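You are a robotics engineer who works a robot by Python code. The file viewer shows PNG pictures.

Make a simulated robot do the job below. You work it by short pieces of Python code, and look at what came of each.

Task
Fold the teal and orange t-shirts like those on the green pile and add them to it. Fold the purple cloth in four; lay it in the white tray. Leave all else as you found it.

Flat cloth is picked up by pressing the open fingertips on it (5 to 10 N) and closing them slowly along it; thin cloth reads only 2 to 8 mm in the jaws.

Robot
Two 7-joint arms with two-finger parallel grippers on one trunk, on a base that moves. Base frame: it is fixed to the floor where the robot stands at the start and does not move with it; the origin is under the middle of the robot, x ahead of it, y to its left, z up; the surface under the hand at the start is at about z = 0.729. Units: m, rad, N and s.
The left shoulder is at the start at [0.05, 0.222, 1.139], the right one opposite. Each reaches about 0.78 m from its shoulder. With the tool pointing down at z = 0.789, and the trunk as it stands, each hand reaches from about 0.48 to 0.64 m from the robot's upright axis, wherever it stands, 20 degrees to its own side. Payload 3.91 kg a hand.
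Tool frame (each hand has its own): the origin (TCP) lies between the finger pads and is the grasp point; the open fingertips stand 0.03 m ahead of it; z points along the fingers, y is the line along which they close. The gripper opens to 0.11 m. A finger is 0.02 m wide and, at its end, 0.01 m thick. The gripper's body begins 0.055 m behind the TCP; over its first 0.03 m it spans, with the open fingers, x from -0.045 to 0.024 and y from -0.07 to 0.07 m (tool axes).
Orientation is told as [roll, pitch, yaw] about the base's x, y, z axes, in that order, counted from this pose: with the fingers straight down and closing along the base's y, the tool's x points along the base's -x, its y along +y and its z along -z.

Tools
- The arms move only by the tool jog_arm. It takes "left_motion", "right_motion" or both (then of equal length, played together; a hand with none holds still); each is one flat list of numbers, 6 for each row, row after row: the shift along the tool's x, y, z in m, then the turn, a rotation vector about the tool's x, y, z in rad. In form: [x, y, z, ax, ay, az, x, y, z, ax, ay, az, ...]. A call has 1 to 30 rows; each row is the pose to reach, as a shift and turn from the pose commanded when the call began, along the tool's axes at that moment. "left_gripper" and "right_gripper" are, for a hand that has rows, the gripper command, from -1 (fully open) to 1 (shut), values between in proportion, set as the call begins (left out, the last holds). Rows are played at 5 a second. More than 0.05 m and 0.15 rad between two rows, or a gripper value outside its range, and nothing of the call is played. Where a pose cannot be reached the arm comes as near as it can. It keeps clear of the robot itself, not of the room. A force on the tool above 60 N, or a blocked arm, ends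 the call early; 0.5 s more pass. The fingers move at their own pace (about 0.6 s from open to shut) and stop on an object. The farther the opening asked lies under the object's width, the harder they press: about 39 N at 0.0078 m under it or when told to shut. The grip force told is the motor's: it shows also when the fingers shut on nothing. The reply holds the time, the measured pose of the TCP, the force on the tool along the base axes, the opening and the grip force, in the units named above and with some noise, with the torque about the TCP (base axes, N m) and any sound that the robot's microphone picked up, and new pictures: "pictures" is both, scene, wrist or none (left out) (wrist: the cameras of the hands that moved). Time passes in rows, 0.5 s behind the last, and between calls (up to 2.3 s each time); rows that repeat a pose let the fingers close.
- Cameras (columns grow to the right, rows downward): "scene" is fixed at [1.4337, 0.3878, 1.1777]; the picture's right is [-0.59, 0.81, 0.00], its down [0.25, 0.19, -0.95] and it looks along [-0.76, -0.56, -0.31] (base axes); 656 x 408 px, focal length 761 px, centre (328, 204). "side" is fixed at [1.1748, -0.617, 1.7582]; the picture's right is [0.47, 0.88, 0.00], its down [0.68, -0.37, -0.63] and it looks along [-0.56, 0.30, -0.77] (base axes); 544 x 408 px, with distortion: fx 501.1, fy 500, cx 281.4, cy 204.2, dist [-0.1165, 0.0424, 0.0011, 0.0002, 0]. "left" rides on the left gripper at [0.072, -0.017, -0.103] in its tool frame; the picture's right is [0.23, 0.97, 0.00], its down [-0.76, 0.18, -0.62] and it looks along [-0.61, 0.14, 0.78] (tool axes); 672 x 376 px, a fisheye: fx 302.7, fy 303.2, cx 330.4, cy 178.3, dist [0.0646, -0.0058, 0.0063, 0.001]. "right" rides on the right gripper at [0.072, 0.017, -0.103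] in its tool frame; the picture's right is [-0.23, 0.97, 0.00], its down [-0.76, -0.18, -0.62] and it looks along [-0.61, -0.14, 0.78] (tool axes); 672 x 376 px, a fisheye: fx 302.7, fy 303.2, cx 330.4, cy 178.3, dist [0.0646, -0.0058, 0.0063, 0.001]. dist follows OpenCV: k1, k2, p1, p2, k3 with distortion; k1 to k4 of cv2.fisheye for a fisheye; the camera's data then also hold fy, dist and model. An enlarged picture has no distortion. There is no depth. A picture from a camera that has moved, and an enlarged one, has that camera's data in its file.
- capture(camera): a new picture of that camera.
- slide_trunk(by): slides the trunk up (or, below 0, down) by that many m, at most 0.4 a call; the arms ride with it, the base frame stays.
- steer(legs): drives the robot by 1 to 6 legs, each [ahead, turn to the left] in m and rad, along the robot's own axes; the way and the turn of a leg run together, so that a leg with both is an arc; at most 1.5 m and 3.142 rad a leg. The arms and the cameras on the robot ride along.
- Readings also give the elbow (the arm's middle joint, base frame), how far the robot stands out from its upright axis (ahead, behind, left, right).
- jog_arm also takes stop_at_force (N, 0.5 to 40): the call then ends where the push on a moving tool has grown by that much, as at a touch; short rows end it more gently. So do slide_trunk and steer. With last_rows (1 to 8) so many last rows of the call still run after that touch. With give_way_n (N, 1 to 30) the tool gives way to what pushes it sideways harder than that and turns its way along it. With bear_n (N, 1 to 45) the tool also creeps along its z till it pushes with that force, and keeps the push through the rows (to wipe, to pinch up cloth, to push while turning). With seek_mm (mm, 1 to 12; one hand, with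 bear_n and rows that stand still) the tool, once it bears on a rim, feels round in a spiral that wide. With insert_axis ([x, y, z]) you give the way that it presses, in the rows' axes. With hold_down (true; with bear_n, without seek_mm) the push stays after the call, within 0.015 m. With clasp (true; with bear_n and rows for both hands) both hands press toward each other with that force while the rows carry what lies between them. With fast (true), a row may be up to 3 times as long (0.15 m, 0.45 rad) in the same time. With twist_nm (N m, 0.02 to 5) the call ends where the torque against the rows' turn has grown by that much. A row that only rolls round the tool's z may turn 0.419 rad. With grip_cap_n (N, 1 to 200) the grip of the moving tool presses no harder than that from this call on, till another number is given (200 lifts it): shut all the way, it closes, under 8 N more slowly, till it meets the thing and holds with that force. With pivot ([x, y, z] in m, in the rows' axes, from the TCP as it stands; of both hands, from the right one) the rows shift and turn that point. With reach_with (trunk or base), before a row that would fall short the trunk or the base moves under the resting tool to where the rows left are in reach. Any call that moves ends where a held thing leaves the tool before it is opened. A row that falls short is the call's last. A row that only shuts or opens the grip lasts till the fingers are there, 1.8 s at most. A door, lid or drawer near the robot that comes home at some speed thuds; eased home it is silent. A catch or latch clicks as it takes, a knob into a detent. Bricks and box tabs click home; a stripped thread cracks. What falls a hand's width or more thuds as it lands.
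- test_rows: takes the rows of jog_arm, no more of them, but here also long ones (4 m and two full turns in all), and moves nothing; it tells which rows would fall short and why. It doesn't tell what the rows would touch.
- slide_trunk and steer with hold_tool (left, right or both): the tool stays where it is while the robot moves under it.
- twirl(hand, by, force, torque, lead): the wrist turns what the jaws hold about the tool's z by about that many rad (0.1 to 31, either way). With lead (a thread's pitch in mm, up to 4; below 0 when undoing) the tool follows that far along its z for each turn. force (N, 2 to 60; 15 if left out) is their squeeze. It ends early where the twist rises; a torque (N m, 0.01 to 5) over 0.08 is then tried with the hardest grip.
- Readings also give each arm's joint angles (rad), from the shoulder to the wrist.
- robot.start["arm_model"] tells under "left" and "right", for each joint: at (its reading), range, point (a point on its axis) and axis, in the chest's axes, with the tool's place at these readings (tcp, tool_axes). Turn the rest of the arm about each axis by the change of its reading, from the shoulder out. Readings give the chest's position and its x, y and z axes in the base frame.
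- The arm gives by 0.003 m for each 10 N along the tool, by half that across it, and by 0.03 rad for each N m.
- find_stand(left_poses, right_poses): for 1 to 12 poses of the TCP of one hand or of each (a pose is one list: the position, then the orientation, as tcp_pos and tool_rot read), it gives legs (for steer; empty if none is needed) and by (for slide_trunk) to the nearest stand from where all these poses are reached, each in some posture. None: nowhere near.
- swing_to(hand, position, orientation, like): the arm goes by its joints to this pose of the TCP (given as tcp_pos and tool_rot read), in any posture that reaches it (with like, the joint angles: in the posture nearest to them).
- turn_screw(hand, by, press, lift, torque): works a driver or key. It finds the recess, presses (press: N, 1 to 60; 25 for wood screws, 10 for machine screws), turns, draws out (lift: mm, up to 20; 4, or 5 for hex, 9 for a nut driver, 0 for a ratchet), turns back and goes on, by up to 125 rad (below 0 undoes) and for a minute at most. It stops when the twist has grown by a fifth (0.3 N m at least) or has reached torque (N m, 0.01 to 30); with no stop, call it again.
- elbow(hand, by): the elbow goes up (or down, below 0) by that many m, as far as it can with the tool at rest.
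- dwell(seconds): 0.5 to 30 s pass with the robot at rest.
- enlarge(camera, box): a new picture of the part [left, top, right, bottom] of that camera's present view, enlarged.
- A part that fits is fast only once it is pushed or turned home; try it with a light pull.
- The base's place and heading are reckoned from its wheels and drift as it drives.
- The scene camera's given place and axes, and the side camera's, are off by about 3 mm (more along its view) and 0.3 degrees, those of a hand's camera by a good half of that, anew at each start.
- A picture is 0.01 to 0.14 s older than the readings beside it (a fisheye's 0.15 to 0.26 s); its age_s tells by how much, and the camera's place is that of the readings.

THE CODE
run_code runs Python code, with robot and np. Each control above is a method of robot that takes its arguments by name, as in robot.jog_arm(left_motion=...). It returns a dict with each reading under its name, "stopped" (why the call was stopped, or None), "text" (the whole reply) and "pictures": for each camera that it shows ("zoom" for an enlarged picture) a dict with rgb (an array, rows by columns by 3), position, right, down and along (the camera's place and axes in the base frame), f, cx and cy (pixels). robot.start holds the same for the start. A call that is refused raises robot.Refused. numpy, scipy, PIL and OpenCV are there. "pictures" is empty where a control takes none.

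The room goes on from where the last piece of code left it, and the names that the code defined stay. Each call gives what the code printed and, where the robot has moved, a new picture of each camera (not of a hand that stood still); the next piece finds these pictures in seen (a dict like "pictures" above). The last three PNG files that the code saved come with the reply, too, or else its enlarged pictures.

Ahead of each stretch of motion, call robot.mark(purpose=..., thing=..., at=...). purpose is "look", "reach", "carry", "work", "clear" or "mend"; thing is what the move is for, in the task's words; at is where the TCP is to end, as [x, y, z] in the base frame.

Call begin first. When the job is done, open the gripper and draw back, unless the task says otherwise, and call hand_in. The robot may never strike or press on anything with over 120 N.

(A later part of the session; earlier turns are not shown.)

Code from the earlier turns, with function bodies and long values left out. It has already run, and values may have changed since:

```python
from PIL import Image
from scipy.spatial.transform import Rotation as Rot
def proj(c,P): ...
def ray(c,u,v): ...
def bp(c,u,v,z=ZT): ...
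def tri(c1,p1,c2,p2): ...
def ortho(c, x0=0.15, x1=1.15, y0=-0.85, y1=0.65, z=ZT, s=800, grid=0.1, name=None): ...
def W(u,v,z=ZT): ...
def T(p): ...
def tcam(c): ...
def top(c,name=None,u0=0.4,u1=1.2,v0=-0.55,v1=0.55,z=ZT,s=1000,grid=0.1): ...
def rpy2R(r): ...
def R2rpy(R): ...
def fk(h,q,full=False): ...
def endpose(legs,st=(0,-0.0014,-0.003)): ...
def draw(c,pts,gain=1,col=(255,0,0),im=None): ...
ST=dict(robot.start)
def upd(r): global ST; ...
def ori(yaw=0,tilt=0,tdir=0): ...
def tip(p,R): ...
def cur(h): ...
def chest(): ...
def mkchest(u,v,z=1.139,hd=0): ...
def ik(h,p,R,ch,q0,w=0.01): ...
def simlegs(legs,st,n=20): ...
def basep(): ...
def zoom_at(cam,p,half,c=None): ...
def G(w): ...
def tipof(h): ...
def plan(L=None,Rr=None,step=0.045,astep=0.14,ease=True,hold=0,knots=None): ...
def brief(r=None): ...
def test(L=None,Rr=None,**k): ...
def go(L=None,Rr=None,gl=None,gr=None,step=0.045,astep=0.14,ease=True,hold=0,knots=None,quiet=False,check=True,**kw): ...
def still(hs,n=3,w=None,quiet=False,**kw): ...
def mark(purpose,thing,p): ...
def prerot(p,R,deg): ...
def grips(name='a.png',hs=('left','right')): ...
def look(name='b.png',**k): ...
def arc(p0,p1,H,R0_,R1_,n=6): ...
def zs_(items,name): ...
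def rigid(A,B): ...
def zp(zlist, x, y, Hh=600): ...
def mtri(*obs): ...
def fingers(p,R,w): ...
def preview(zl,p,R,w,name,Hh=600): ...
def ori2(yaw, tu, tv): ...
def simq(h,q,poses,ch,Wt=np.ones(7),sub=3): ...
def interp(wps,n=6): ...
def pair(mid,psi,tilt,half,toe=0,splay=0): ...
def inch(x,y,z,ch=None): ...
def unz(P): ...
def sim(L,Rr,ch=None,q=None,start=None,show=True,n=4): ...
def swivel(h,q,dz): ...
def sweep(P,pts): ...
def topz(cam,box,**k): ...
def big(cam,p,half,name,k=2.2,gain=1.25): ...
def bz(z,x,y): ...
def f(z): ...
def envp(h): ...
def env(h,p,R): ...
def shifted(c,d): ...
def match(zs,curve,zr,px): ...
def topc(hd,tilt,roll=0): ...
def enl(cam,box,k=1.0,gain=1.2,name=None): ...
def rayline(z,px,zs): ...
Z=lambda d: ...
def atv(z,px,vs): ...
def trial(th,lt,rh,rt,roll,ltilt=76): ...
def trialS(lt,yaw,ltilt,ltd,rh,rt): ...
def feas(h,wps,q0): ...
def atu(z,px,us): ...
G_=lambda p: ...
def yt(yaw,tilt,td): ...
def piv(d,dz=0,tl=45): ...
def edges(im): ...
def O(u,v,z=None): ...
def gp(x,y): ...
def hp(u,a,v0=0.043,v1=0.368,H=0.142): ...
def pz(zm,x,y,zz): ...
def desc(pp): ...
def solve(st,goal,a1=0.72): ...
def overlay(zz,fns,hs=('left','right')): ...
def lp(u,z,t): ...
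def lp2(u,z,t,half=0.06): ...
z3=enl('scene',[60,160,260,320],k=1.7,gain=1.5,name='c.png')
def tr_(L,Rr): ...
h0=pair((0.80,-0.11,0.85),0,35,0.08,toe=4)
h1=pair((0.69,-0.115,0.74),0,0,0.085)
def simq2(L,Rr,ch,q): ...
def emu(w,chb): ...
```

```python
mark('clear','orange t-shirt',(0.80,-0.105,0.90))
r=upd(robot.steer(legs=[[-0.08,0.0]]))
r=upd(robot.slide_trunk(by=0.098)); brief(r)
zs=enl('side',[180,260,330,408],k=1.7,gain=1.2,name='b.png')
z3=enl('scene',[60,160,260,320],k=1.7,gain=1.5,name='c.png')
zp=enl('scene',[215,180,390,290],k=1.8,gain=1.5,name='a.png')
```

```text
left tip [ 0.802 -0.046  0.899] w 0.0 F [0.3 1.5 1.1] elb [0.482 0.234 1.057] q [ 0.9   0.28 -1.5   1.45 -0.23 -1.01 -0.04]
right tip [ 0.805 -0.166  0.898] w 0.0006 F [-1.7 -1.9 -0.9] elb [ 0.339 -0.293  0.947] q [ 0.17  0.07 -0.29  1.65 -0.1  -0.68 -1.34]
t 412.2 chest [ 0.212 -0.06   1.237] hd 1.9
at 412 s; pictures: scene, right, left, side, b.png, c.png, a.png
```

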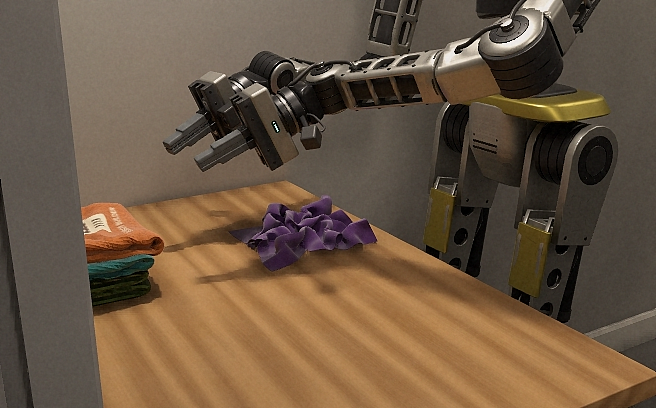

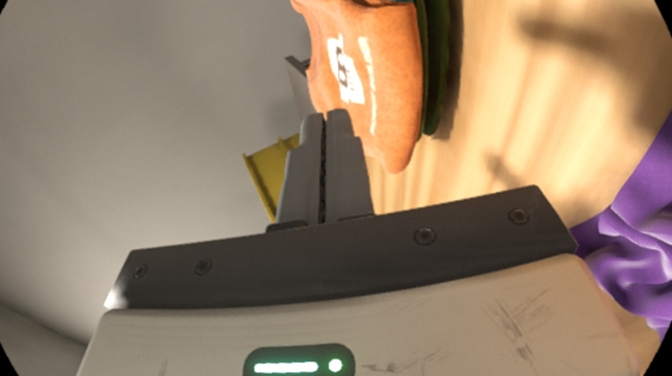

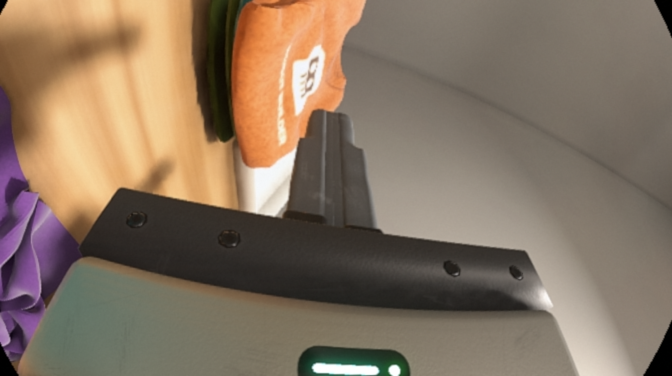

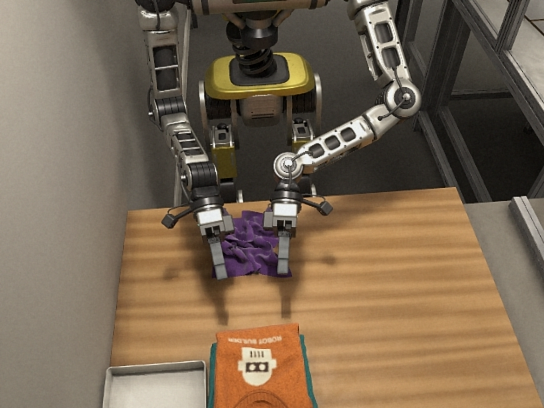

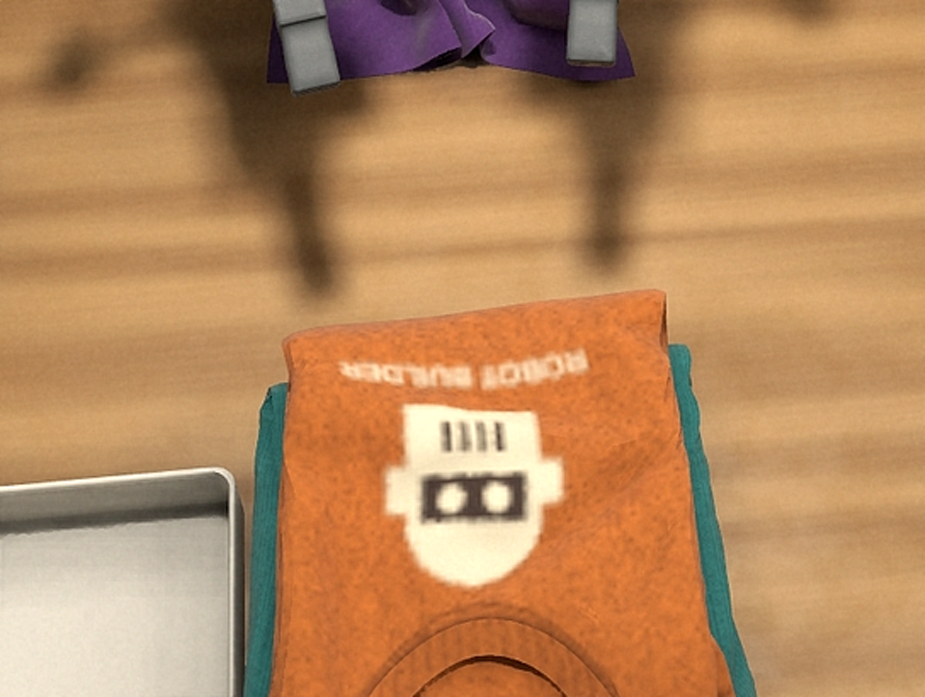

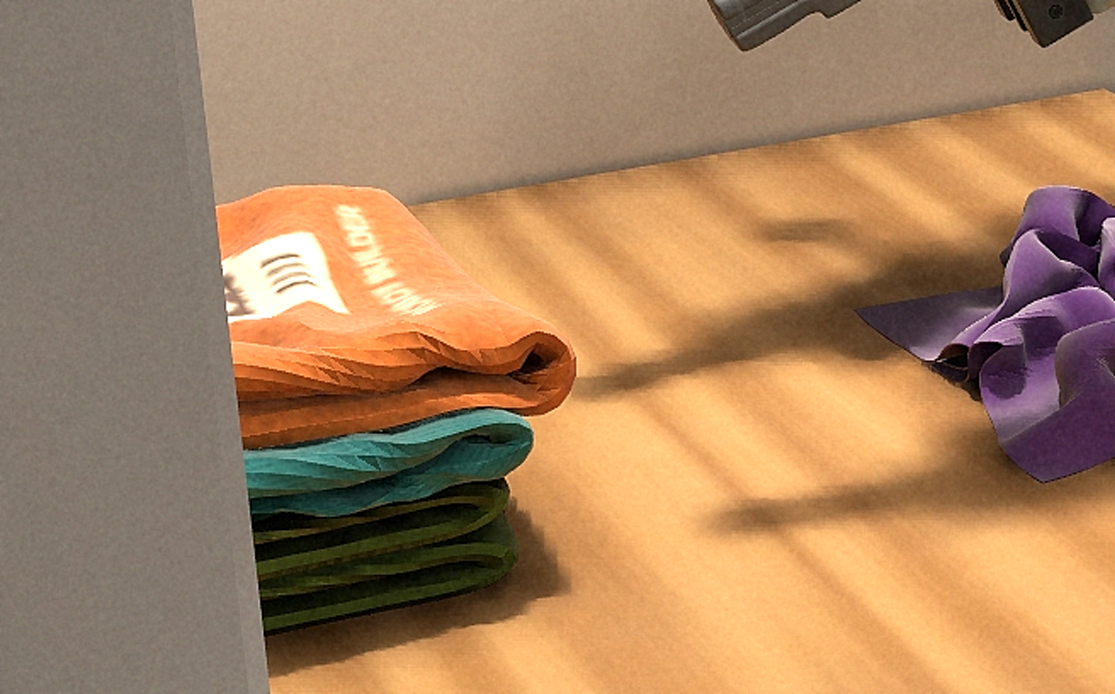

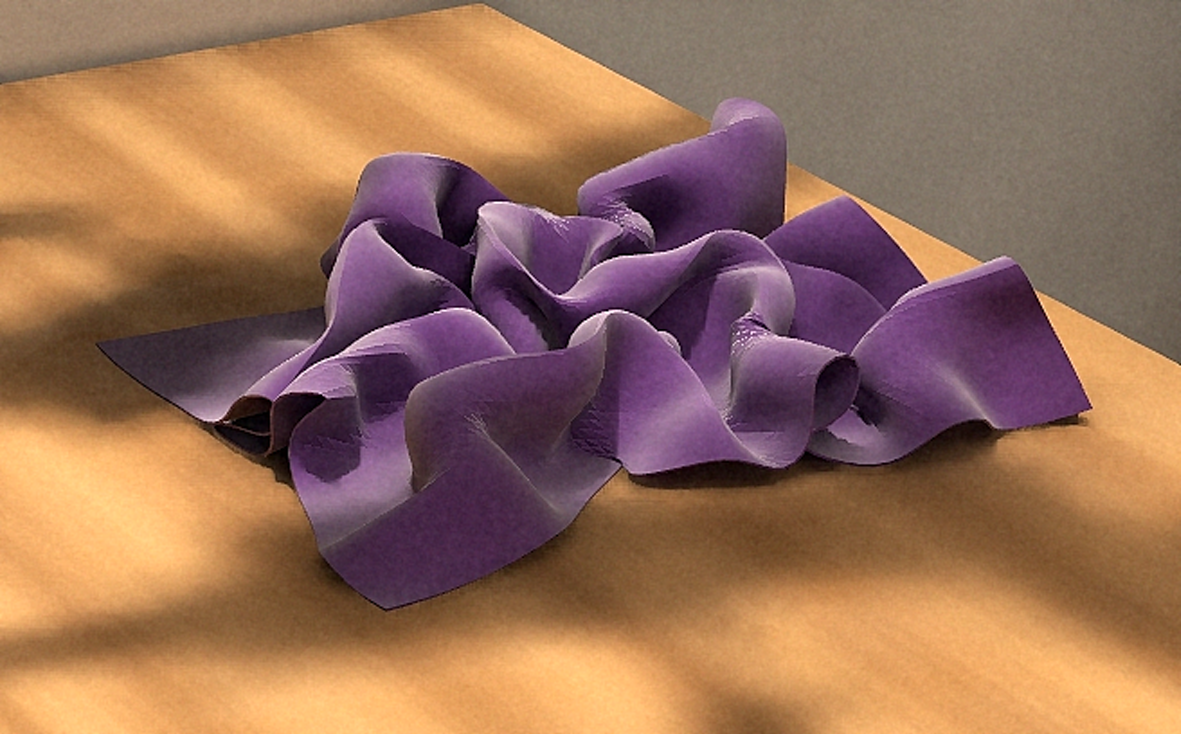

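```python
mark('reach','purple cloth',(0.685,-0.105,0.731))
a=pair((0.745,-0.105,0.85),0,35,0.072,toe=4)
L=[a[0],((0.692,-0.026,0.775),ori(-90,0,0))];Rr=[a[1],((0.678,-0.184,0.775),ori(90,0,0))]
sim(L,Rr)
r=go(L,Rr,gl=0.032,gr=0.032)
zL=enl('left',[200,20,470,220],k=1.3,gain=1.3); zR=enl('right',[200,20,470,220],k=1.3,gain=1.3)
Image.fromarray(np.hstack([zL['im'],zR['im']])).save('a.png')
```

```text
left elbow v 0.177..0.237 zmin 1.062 err 0.0000 0.000 end q [ 0.95  0.08 -1.35  0.99  0.96 -1.36 -0.7 ] elb [0.499 0.177 1.066]
right elbow v -0.289..-0.252 zmin 0.947 err 0.0000 0.000 end q [ 0.39 -0.07 -0.19  1.33  0.01 -1.73 -1.33] elb [ 0.399 -0.252  0.97 ]
left tip [ 0.693 -0.026  0.776] w 0.0319 F [-0.1  1.9 -0.5] elb [0.498 0.175 1.065] q [ 0.94  0.07 -1.32  0.98  0.94 -1.37 -0.71]
right tip [ 0.678 -0.184  0.776] w 0.0316 F [-0.1 -1.2 -0.3] elb [ 0.399 -0.254  0.97 ] q [ 0.39 -0.06 -0.2   1.34  0.02 -1.72 -1.32]
t 415.6 chest [ 0.212 -0.06   1.237] hd 1.9
  >> ["left joints allow a turn about the tool's z of: [2.269, -4.189]", "right joints allow a turn about the tool's z of: [0.524, -2.269]"]
at 416 s; pictures: scene, right, left, side, a.png
```

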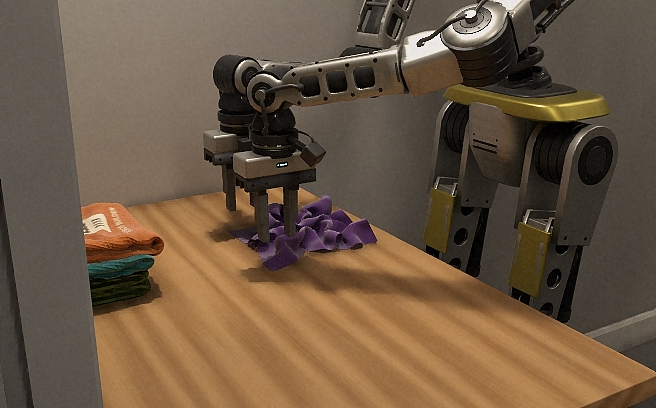

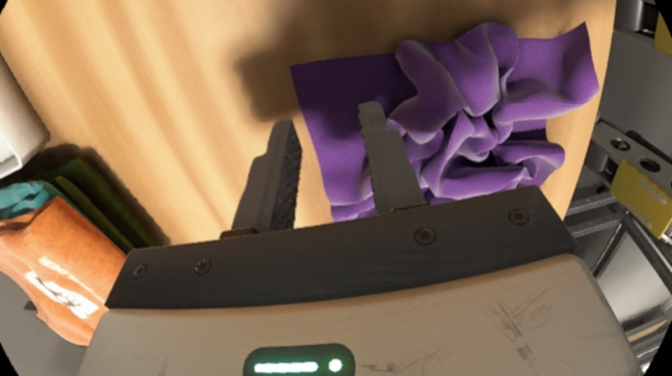

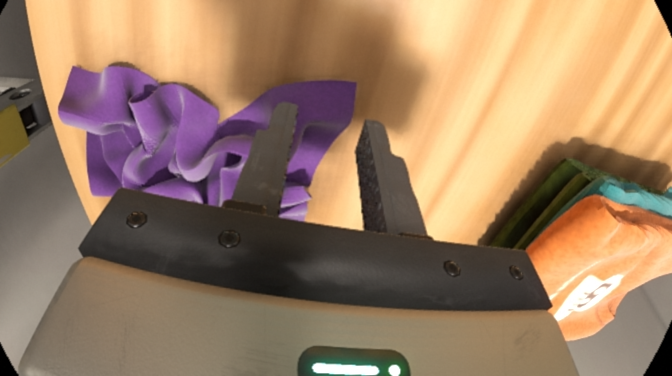

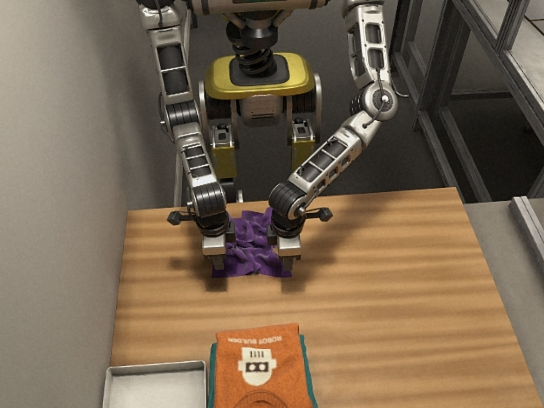

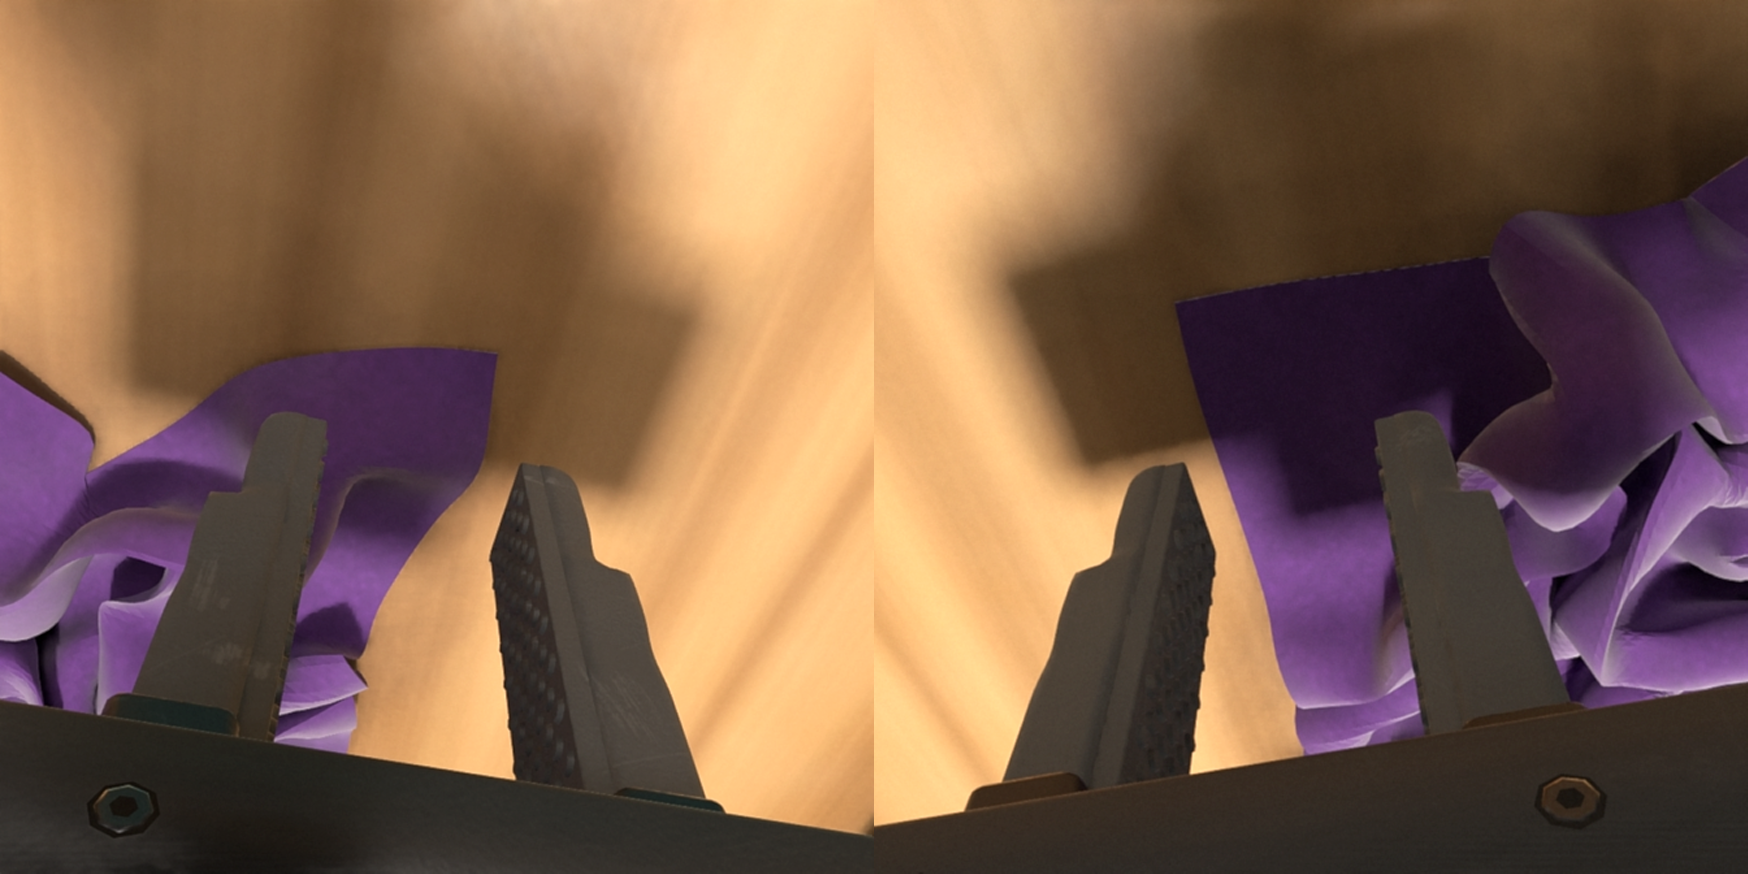

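```python
for p in [(497,353),(488,430),(475,482),(400,348),(270,360),(190,410)]: print('L',p,pz(zL,*p,0.7305))
for p in [(302,302),(335,425),(380,575),(460,280),(610,258)]: print('R',p,pz(zR,*p,0.7305))
print(mtri(bz(zL,497,353),bz(zp,387,608)),mtri(bz(zR,302,302),bz(zp,98,344)))
```

```text
L (497, 353) [ 0.707 -0.016  0.73 ]
L (488, 430) [ 0.71  -0.033  0.73 ]
L (475, 482) [ 0.711 -0.047  0.73 ]
L (400, 348) [ 0.687 -0.019  0.73 ]
L (270, 360) [ 0.66  -0.028  0.73 ]
L (190, 410) [ 0.644 -0.044  0.73 ]
R (302, 302) [ 0.698 -0.206  0.73 ]
R (335, 425) [ 0.7   -0.178  0.73 ]
R (380, 575) [ 0.7   -0.136  0.73 ]
R (460, 280) [ 0.666 -0.203  0.73 ]
R (610, 258) [ 0.636 -0.2    0.73 ]
(array([ 0.71 , -0.017,  0.731]), [0.0032, 0.0032]) (array([ 0.698, -0.207,  0.732]), [0.0003, 0.0003])
at 416 s; pictures: none, as the robot has not moved
```

```python
L=[((0.690,-0.033,0.752),ori(-90+7,0,0)),((0.690,-0.033,0.733),None)];Rr=[((0.679,-0.190,0.752),ori(90-3,0,0)),((0.679,-0.190,0.733),None)]
r=go(L,Rr,step=0.02,quiet=True)
r=still(('left','right'),n=4,bear_n=8)
grips('a.png')
pl,pr=tipof('left'),tipof('right')
r=go([(pl+[-0.012,-0.0015,0],None)],[(pr+[-0.012,0.0006,0],None)],gl=0,gr=0,step=0.0045,ease=False,hold=2,bear_n=8,grip_cap_n=35)
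grips('b.png')
```

```text
left tip [ 0.69  -0.033  0.73 ] w 0.0319 F [0.2 1.9 7.5] elb [0.487 0.143 1.052] q [ 0.88 -0.03 -1.32  0.76  0.9  -1.25 -0.67]
right tip [ 0.679 -0.191  0.731] w 0.0316 F [-3.3 -0.9  8.3] elb [ 0.399 -0.255  0.97 ] q [ 0.39 -0.06 -0.19  1.18  0.01 -1.57 -1.29]
t 417.8 chest [ 0.21  -0.06   1.238] hd 1.9
  >> ["left joints allow a turn about the tool's z of: [2.269, -4.014]", "right joints allow a turn about the tool's z of: [0.698, -2.094]"]
left tip [ 0.679 -0.035  0.73 ] w 0.0019 F [0.8 3.5 7.5] elb [0.483 0.157 1.046] q [ 0.86  0.02 -1.33  0.87  0.87 -1.27 -0.61]
right tip [ 0.669 -0.189  0.731] w 0.0015 F [ 0.2 -1.4  8.4] elb [ 0.388 -0.256  0.965] q [ 0.35 -0.06 -0.2   1.24  0.01 -1.59 -1.28]
t 419.3 chest [ 0.211 -0.06   1.237] hd 1.9
  >> ["left joints allow a turn about the tool's z of: [2.443, -4.014]", "right joints allow a turn about the tool's z of: [0.524, -2.269]"]
at 419 s; pictures: scene, right, left, side, a.png, b.png
```

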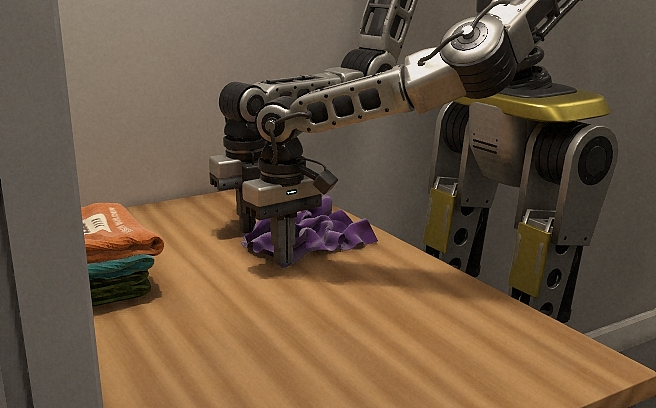

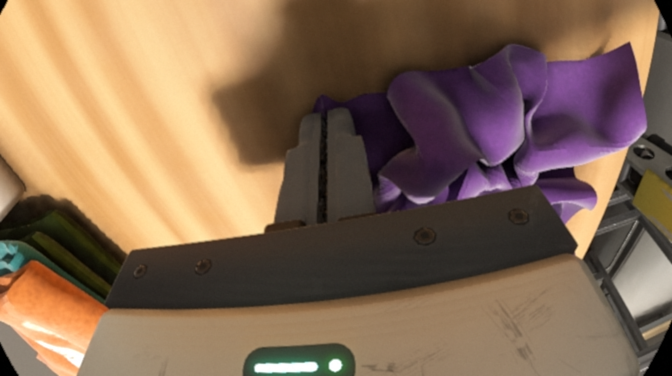

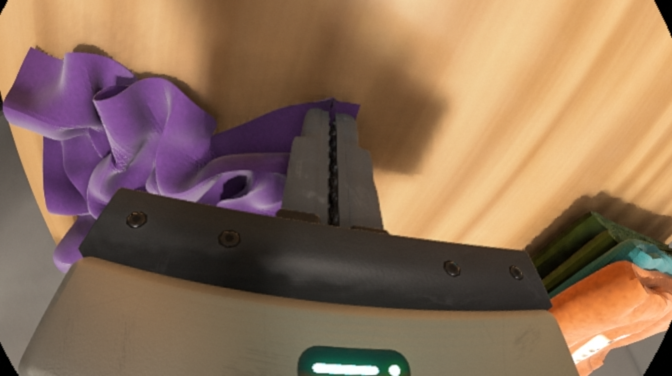

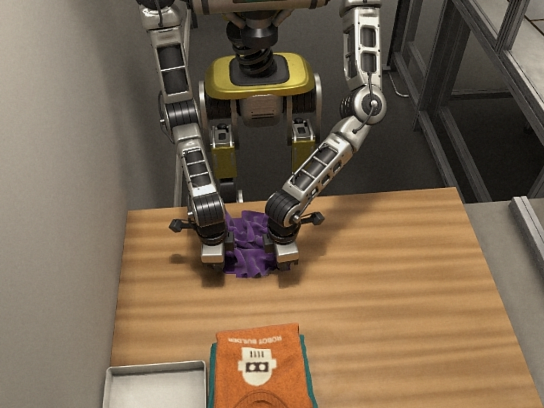

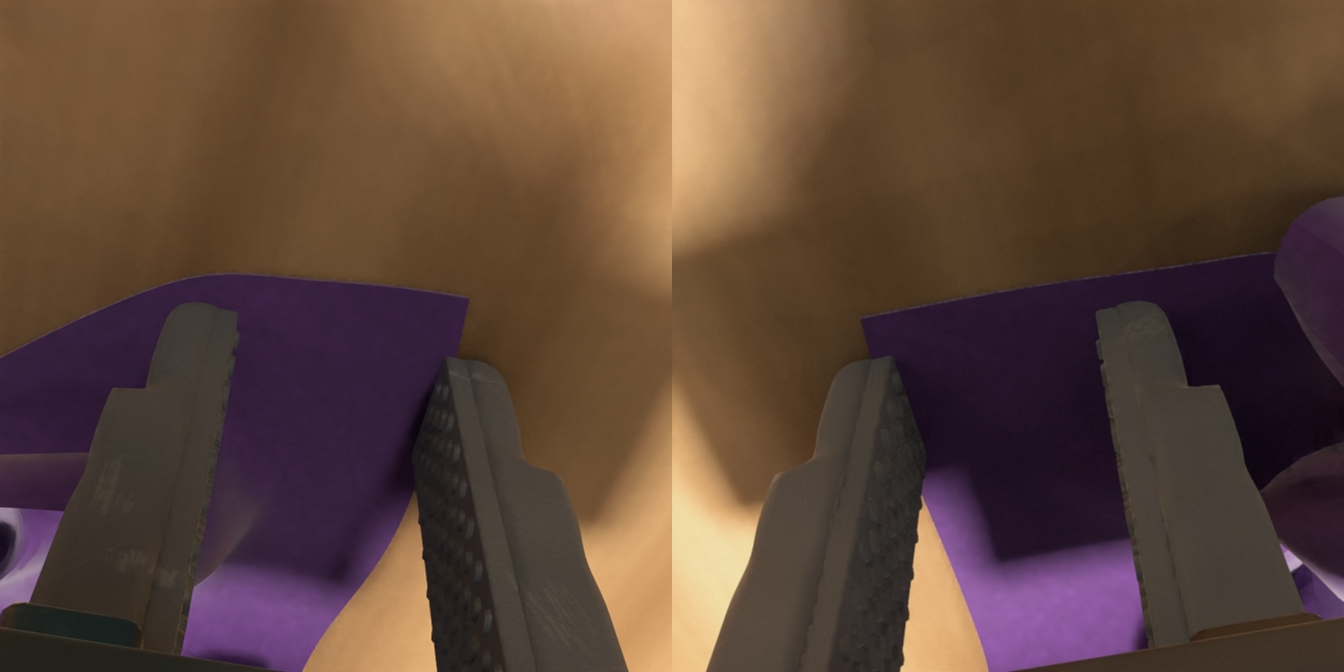

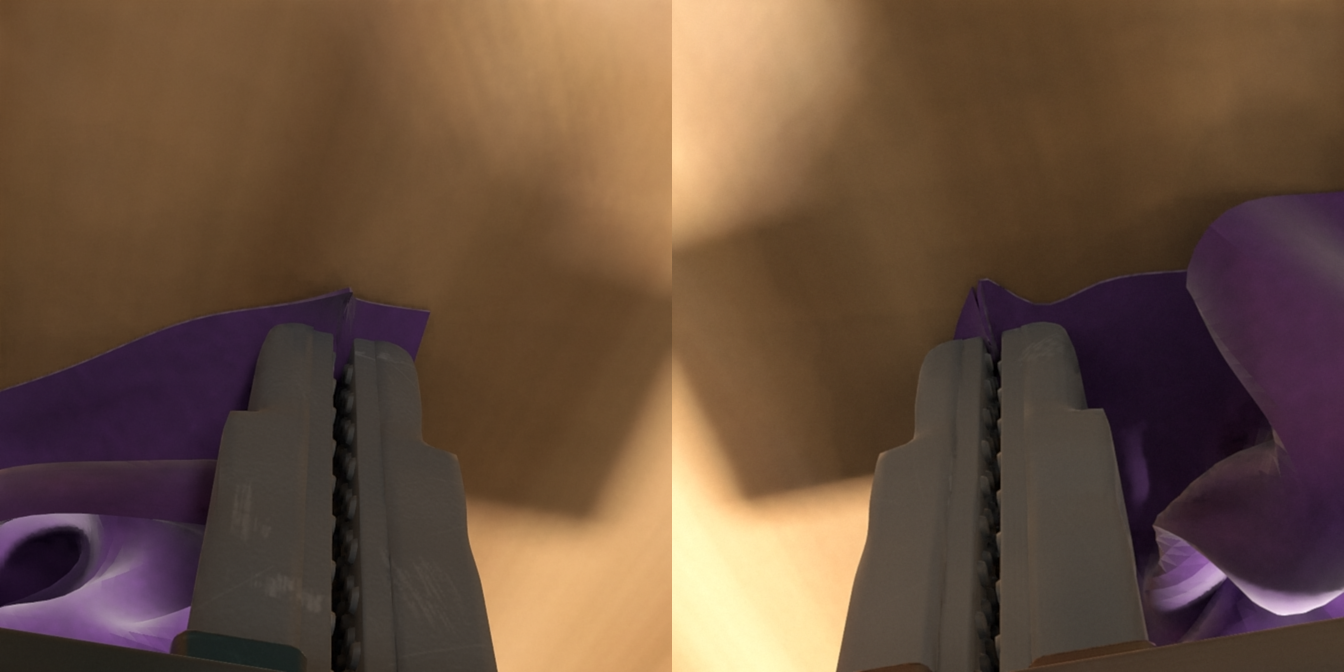

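```python
mark('work','purple cloth',(0.68,-0.07,1.03))
S=[pair((0.678,-0.108,0.79),2,5,0.086),pair((0.68,-0.09,0.90),1,25,0.102),pair((0.68,-0.07,1.03),1,45,0.108)]
L=[a[0] for a in S];Rr=[a[1] for a in S]; sim(L,Rr)
r=go(L,Rr,step=0.04)
zp=enl('scene',[170,30,400,290],k=1.8,gain=1.6,name='a.png')
zs=enl('side',[180,150,350,300],k=1.7,gain=1.5,name='b.png')
```

```text
left elbow v 0.172..0.315 zmin 1.048 err 0.0000 0.000 end q [ 1.1   0.57 -1.29  2.2   0.46 -1.7  -0.2 ] elb [0.485 0.315 1.124]
right elbow v -0.273..-0.258 zmin 0.952 err 0.0000 0.000 end q [ 0.29 -0.01 -0.37  2.28 -0.19 -1.81 -1.28] elb [ 0.371 -0.267  0.958]
left tip [0.681 0.039 1.027] w 0.0019 F [-0.3  2.7  0.7] elb [0.484 0.314 1.122] q [ 1.09  0.57 -1.28  2.18  0.47 -1.7  -0.21]
right tip [ 0.682 -0.178  1.026] w 0.0015 F [-2.1 -1.5 -1.5] elb [ 0.371 -0.267  0.957] q [ 0.29 -0.01 -0.36  2.27 -0.19 -1.82 -1.29]
t 421.6 chest [ 0.212 -0.06   1.238] hd 1.9
  >> ["left joints allow a turn about the tool's z of: [3.84, -3.491]", "right joints allow a turn about the tool's z of: [0.175, -3.665]"]
at 422 s; pictures: scene, right, left, side, a.png, b.png
```

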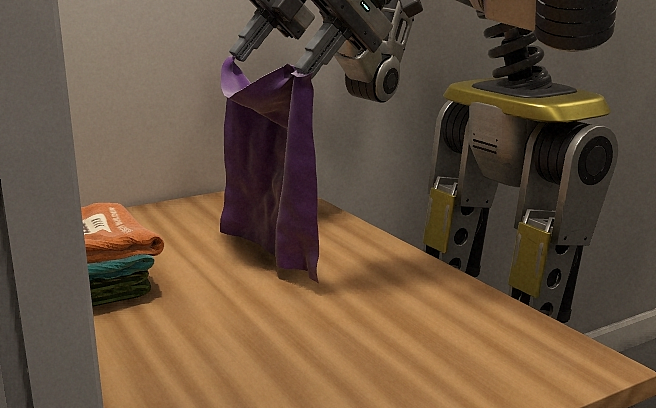

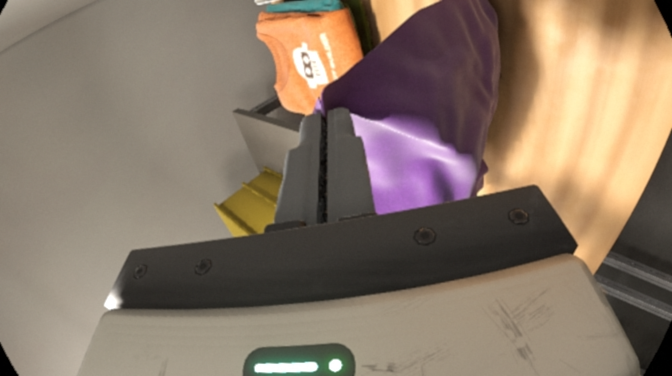

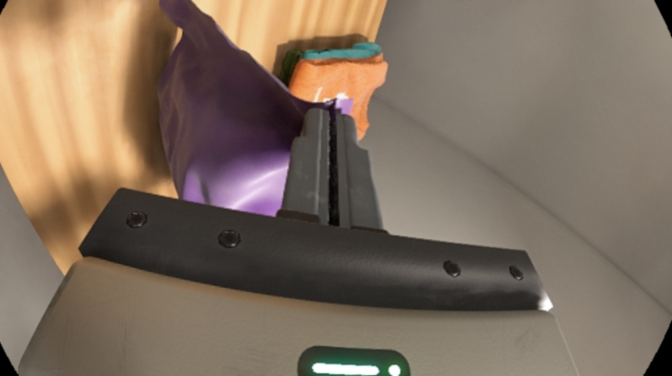

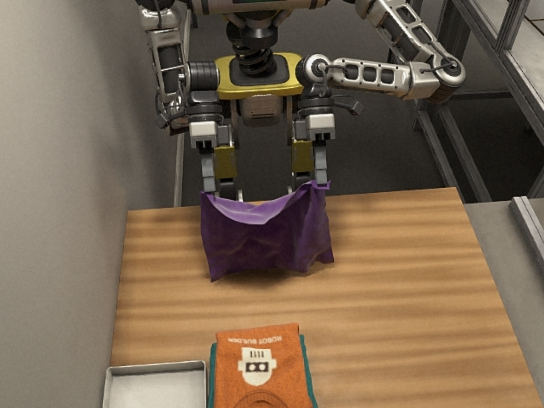

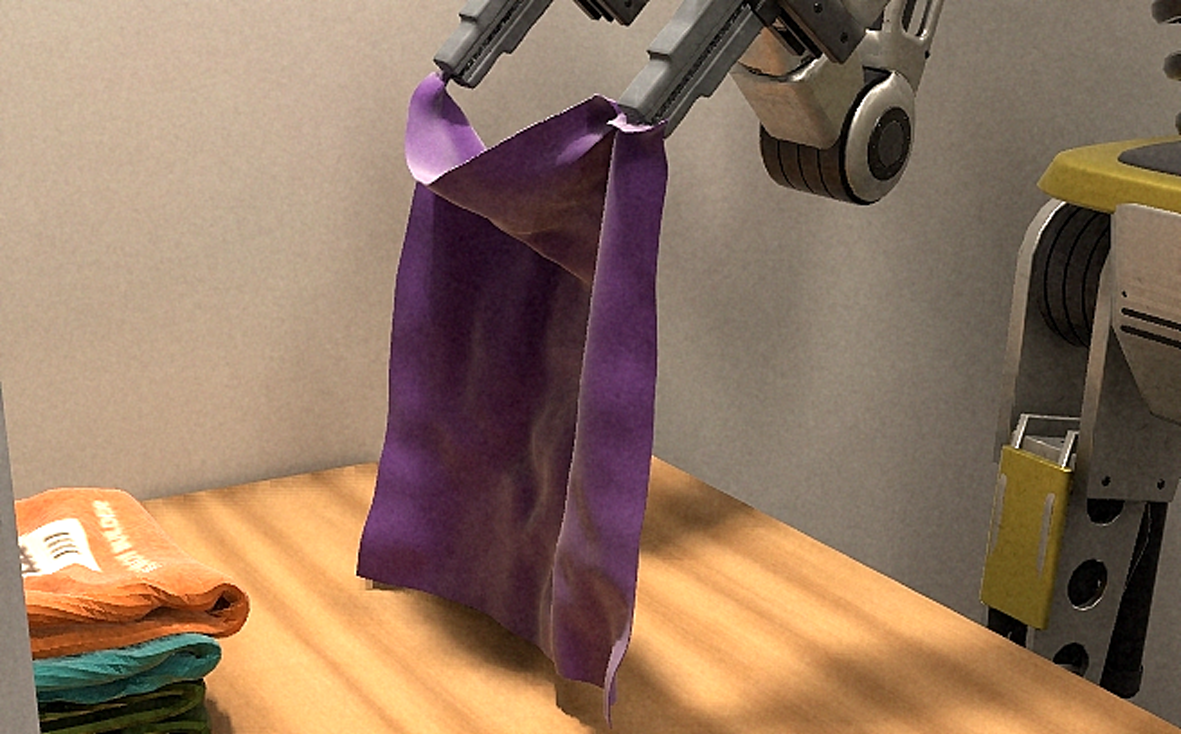

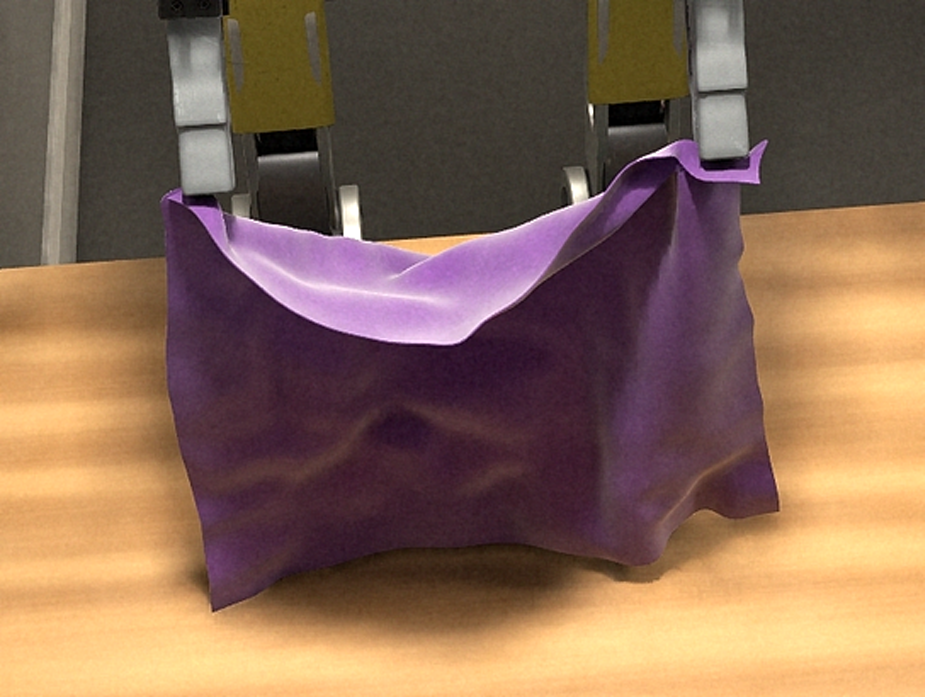

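```python
A1=mtri(bz(zp,357,575),bz(zs,213,611));A2=mtri(bz(zp,610,728),bz(zs,779,510));A3=mtri(bz(zp,428,184),bz(zs,462,343));A4=mtri(bz(zp,600,96),bz(zs,685,141))
print('bottom R',A1,'bottom L',A2,'top mid',A3,'top near L',A4)
A5=mtri(bz(zp,556,676),bz(zs,650,566)); print('bottom kink',A5)
A6=mtri(bz(zp,407,150),bz(zs,310,322)); print(A6)
grips('a.png')
z5=enl('scene',[215,40,325,110],k=1.7,gain=1.8,name='b.png')
```

```text
bottom R (array([ 0.727, -0.223,  0.738]), [0.0137, 0.0137]) bottom L (array([0.709, 0.067, 0.751]), [0.0181, 0.0181]) top mid (array([ 0.74 , -0.091,  0.985]), [0.0002, 0.0002]) top near L (array([0.69 , 0.007, 1.04 ]), [0.0039, 0.0039])
bottom kink (array([0.717, 0.   , 0.746]), [0.0043, 0.0043])
(array([ 0.726, -0.154,  0.991]), [0.0014, 0.0014])
at 424 s; pictures: a.png, b.png
```

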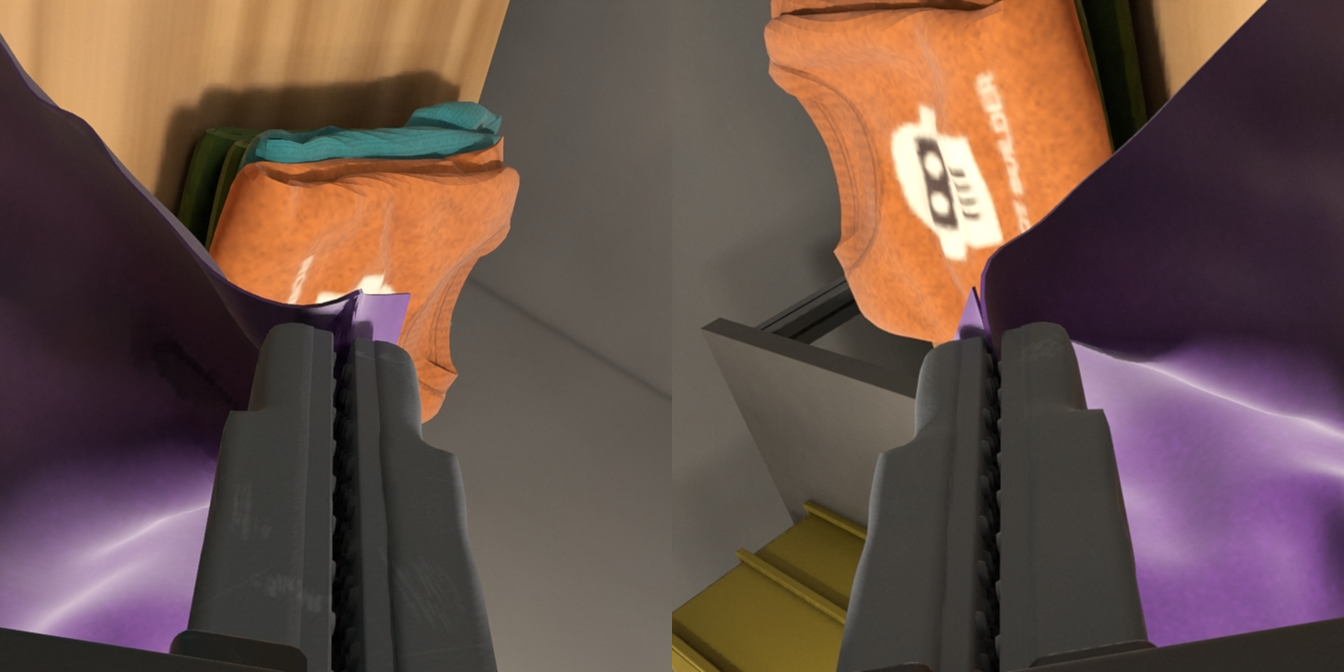

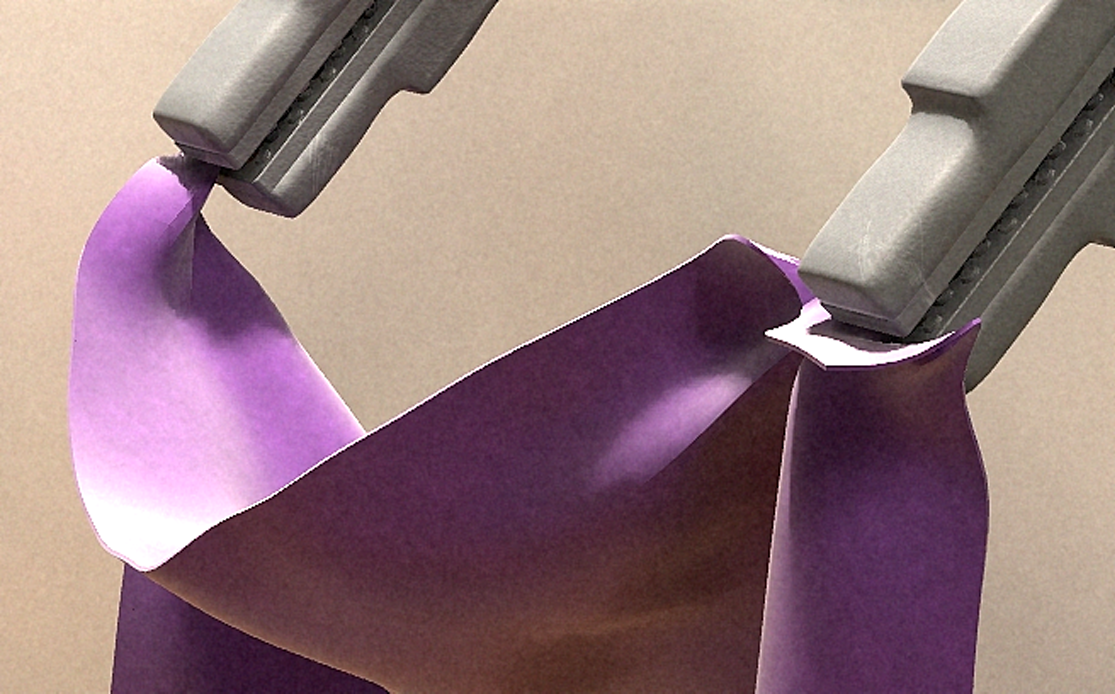

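```python
r=upd(robot.steer(legs=[[-0.06,0.0]]))
VCp=-0.052
S=[pair((0.578,VCp,1.03),1.5,40,0.137)]
L=[a[0] for a in S];Rr=[a[1] for a in S]; sim(L,Rr)
r=go(L,Rr,step=0.018)
zp=enl('scene',[220,20,450,290],k=1.8,gain=1.6,name='a.png')
zs=enl('side',[180,110,360,290],k=1.7,gain=1.5,name='b.png')
```

```text
left elbow v 0.325..0.359 zmin 1.123 err 0.0000 0.000 end q [ 1.06  0.76 -1.21  2.39  0.6  -1.73 -0.2 ] elb [0.393 0.359 1.131]
right elbow v -0.270..-0.269 zmin 0.955 err 0.0000 0.000 end q [ 0.26 -0.01 -0.36  2.4  -0.18 -1.99 -1.31] elb [ 0.305 -0.269  0.955]
left tip [0.573 0.084 1.03 ] w 0.0019 F [ 0.3 -2.1  0.2] elb [0.392 0.358 1.13 ] q [ 1.05  0.75 -1.21  2.39  0.59 -1.74 -0.2 ]
right tip [ 0.581 -0.188  1.03 ] w 0.0015 F [-2.1  1.5 -2.1] elb [ 0.305 -0.27   0.955] q [ 0.26 -0.01 -0.36  2.4  -0.17 -1.99 -1.31]
t 426.6 chest [ 0.153 -0.062  1.238] hd 2.1
  >> ["left joints allow a turn about the tool's z of: [3.665, -4.014]", "right joints allow a turn about the tool's z of: [0.175, -3.665]"]
at 427 s; pictures: scene, right, left, side, a.png, b.png
```

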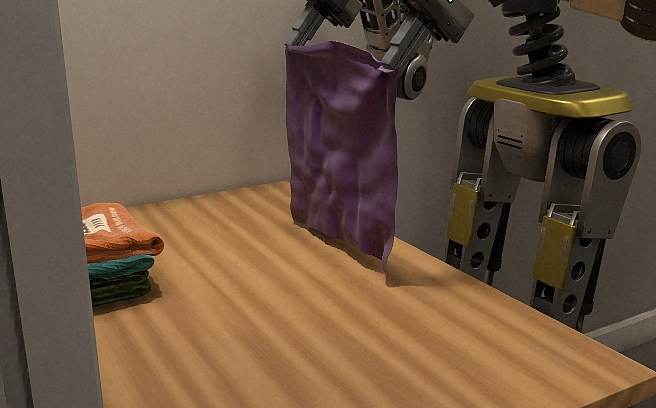

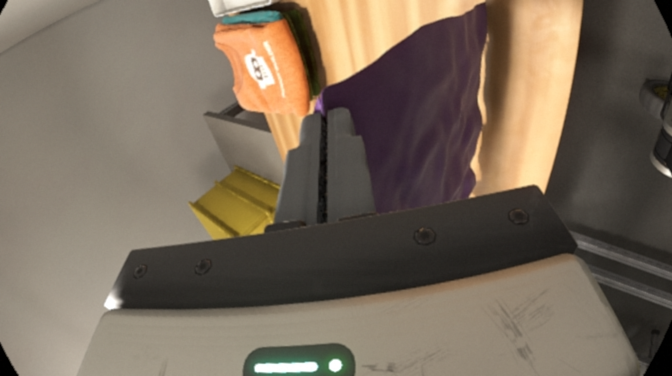

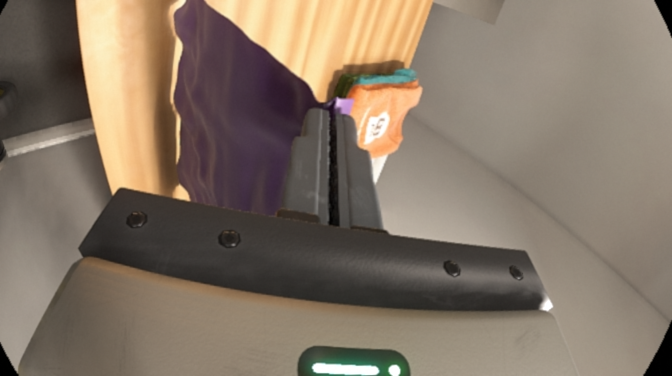

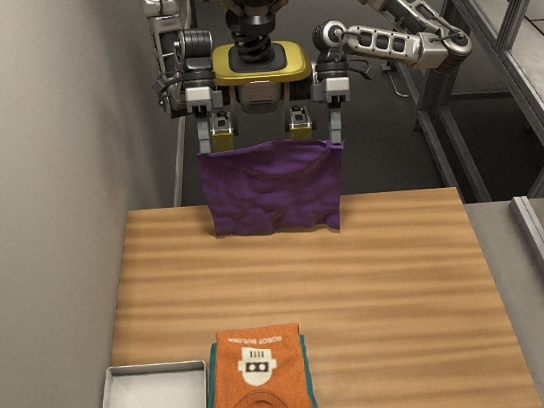

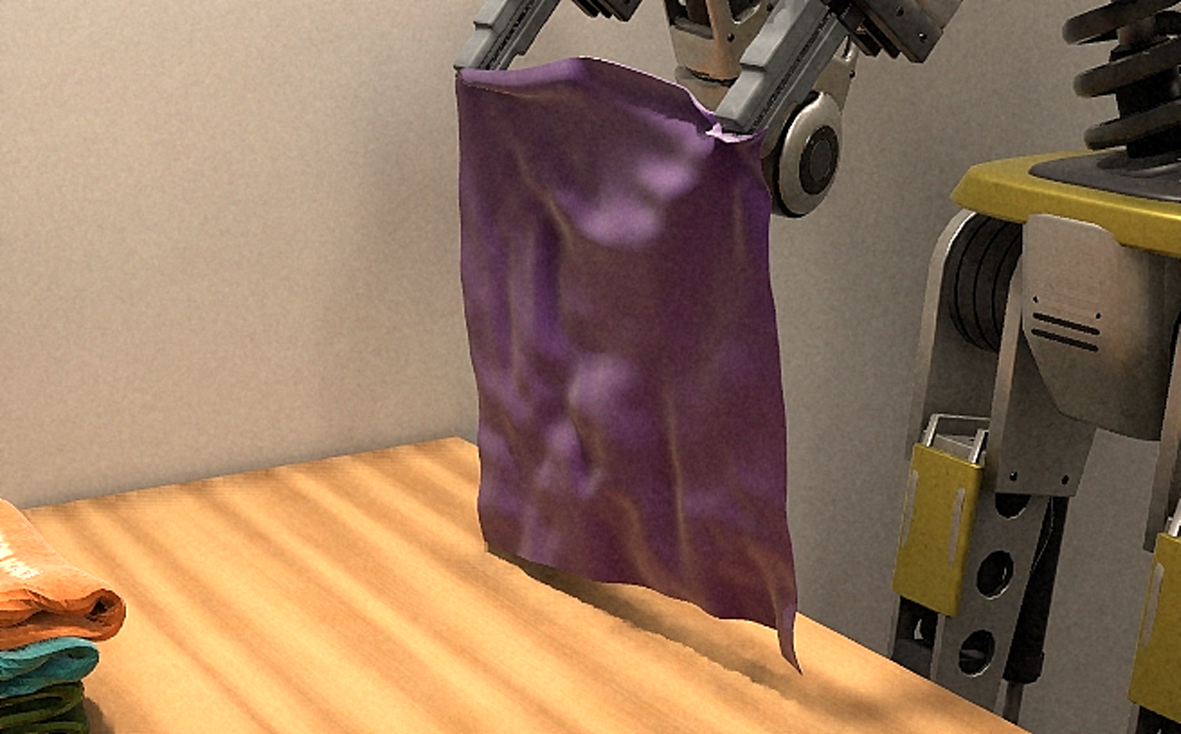

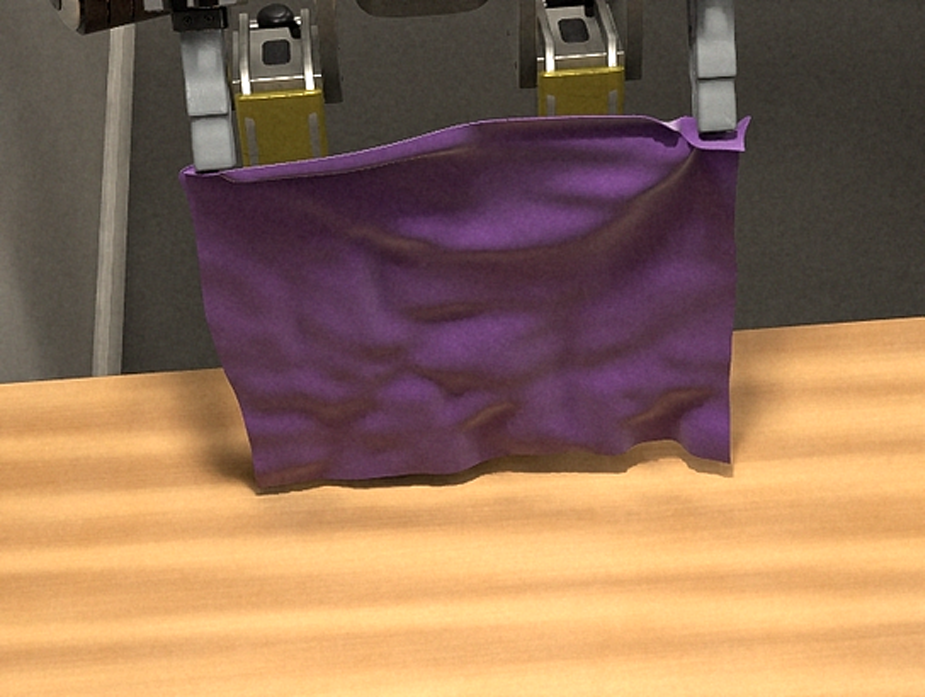

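```python
zp=enl('scene',[220,20,450,290],k=1.8,gain=1.6)
zs=enl('side',[180,110,360,290],k=1.7,gain=1.5)
Image.fromarray(np.hstack([zp['im'][:697,400:900],zs['im']])).save('a.png')
print(mtri(bz(zp,484,541),bz(zs,256,491)),mtri(bz(zp,801,674),bz(zs,729,461)))
HP=0.1355
def pp(u,z,t,psi=1.5,vc=None): return pair((u,(VCp if vc is None else vc)+0.026*(u-0.58),z),psi,t,HP)
S=[pp(0.59,1.01,40),pp(0.625,0.975,36),pp(0.70,0.912,30),pp(0.775,0.852,26),pp(0.80,0.832,25)]
L=[a[0] for a in S];Rr=[a[1] for a in S]; res=sim(L,Rr); test(L,Rr,step=0.025)
S2=[pp(0.76,0.845,28),pp(0.70,0.84,33),pp(0.645,0.80,38),pp(0.61,0.75,42)]
sim([a[0] for a in S2],[a[1] for a in S2],q=res)
```

```text
(array([ 0.573, -0.208,  0.73 ]), [0.0034, 0.0034]) (array([0.57 , 0.11 , 0.742]), [0.0182, 0.0182])
left elbow v 0.216..0.358 zmin 1.099 err 0.0000 0.000 end q [ 1.07  0.22 -1.27  0.82  0.82 -1.   -0.9 ] elb [0.455 0.216 1.1  ]
right elbow v -0.275..-0.250 zmin 0.952 err 0.0001 0.000 end q [ 0.77 -0.07 -0.21  0.85  0.   -1.19 -1.34] elb [ 0.43  -0.25   1.038]
{'left': 14, 'right': 14} every row is in reach
left elbow v 0.231..0.321 zmin 1.024 err 0.0000 0.000 end q [ 0.59  0.59 -1.45  1.66 -0.09 -1.05 -0.06] elb [0.336 0.317 1.024]
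right elbow v -0.290..-0.253 zmin 0.939 err 0.0000 0.000 end q [-0.11  0.04 -0.32  1.67 -0.28 -0.86 -1.14] elb [ 0.197 -0.29   0.94 ]
at 429 s; pictures: scene, side, a.png
```

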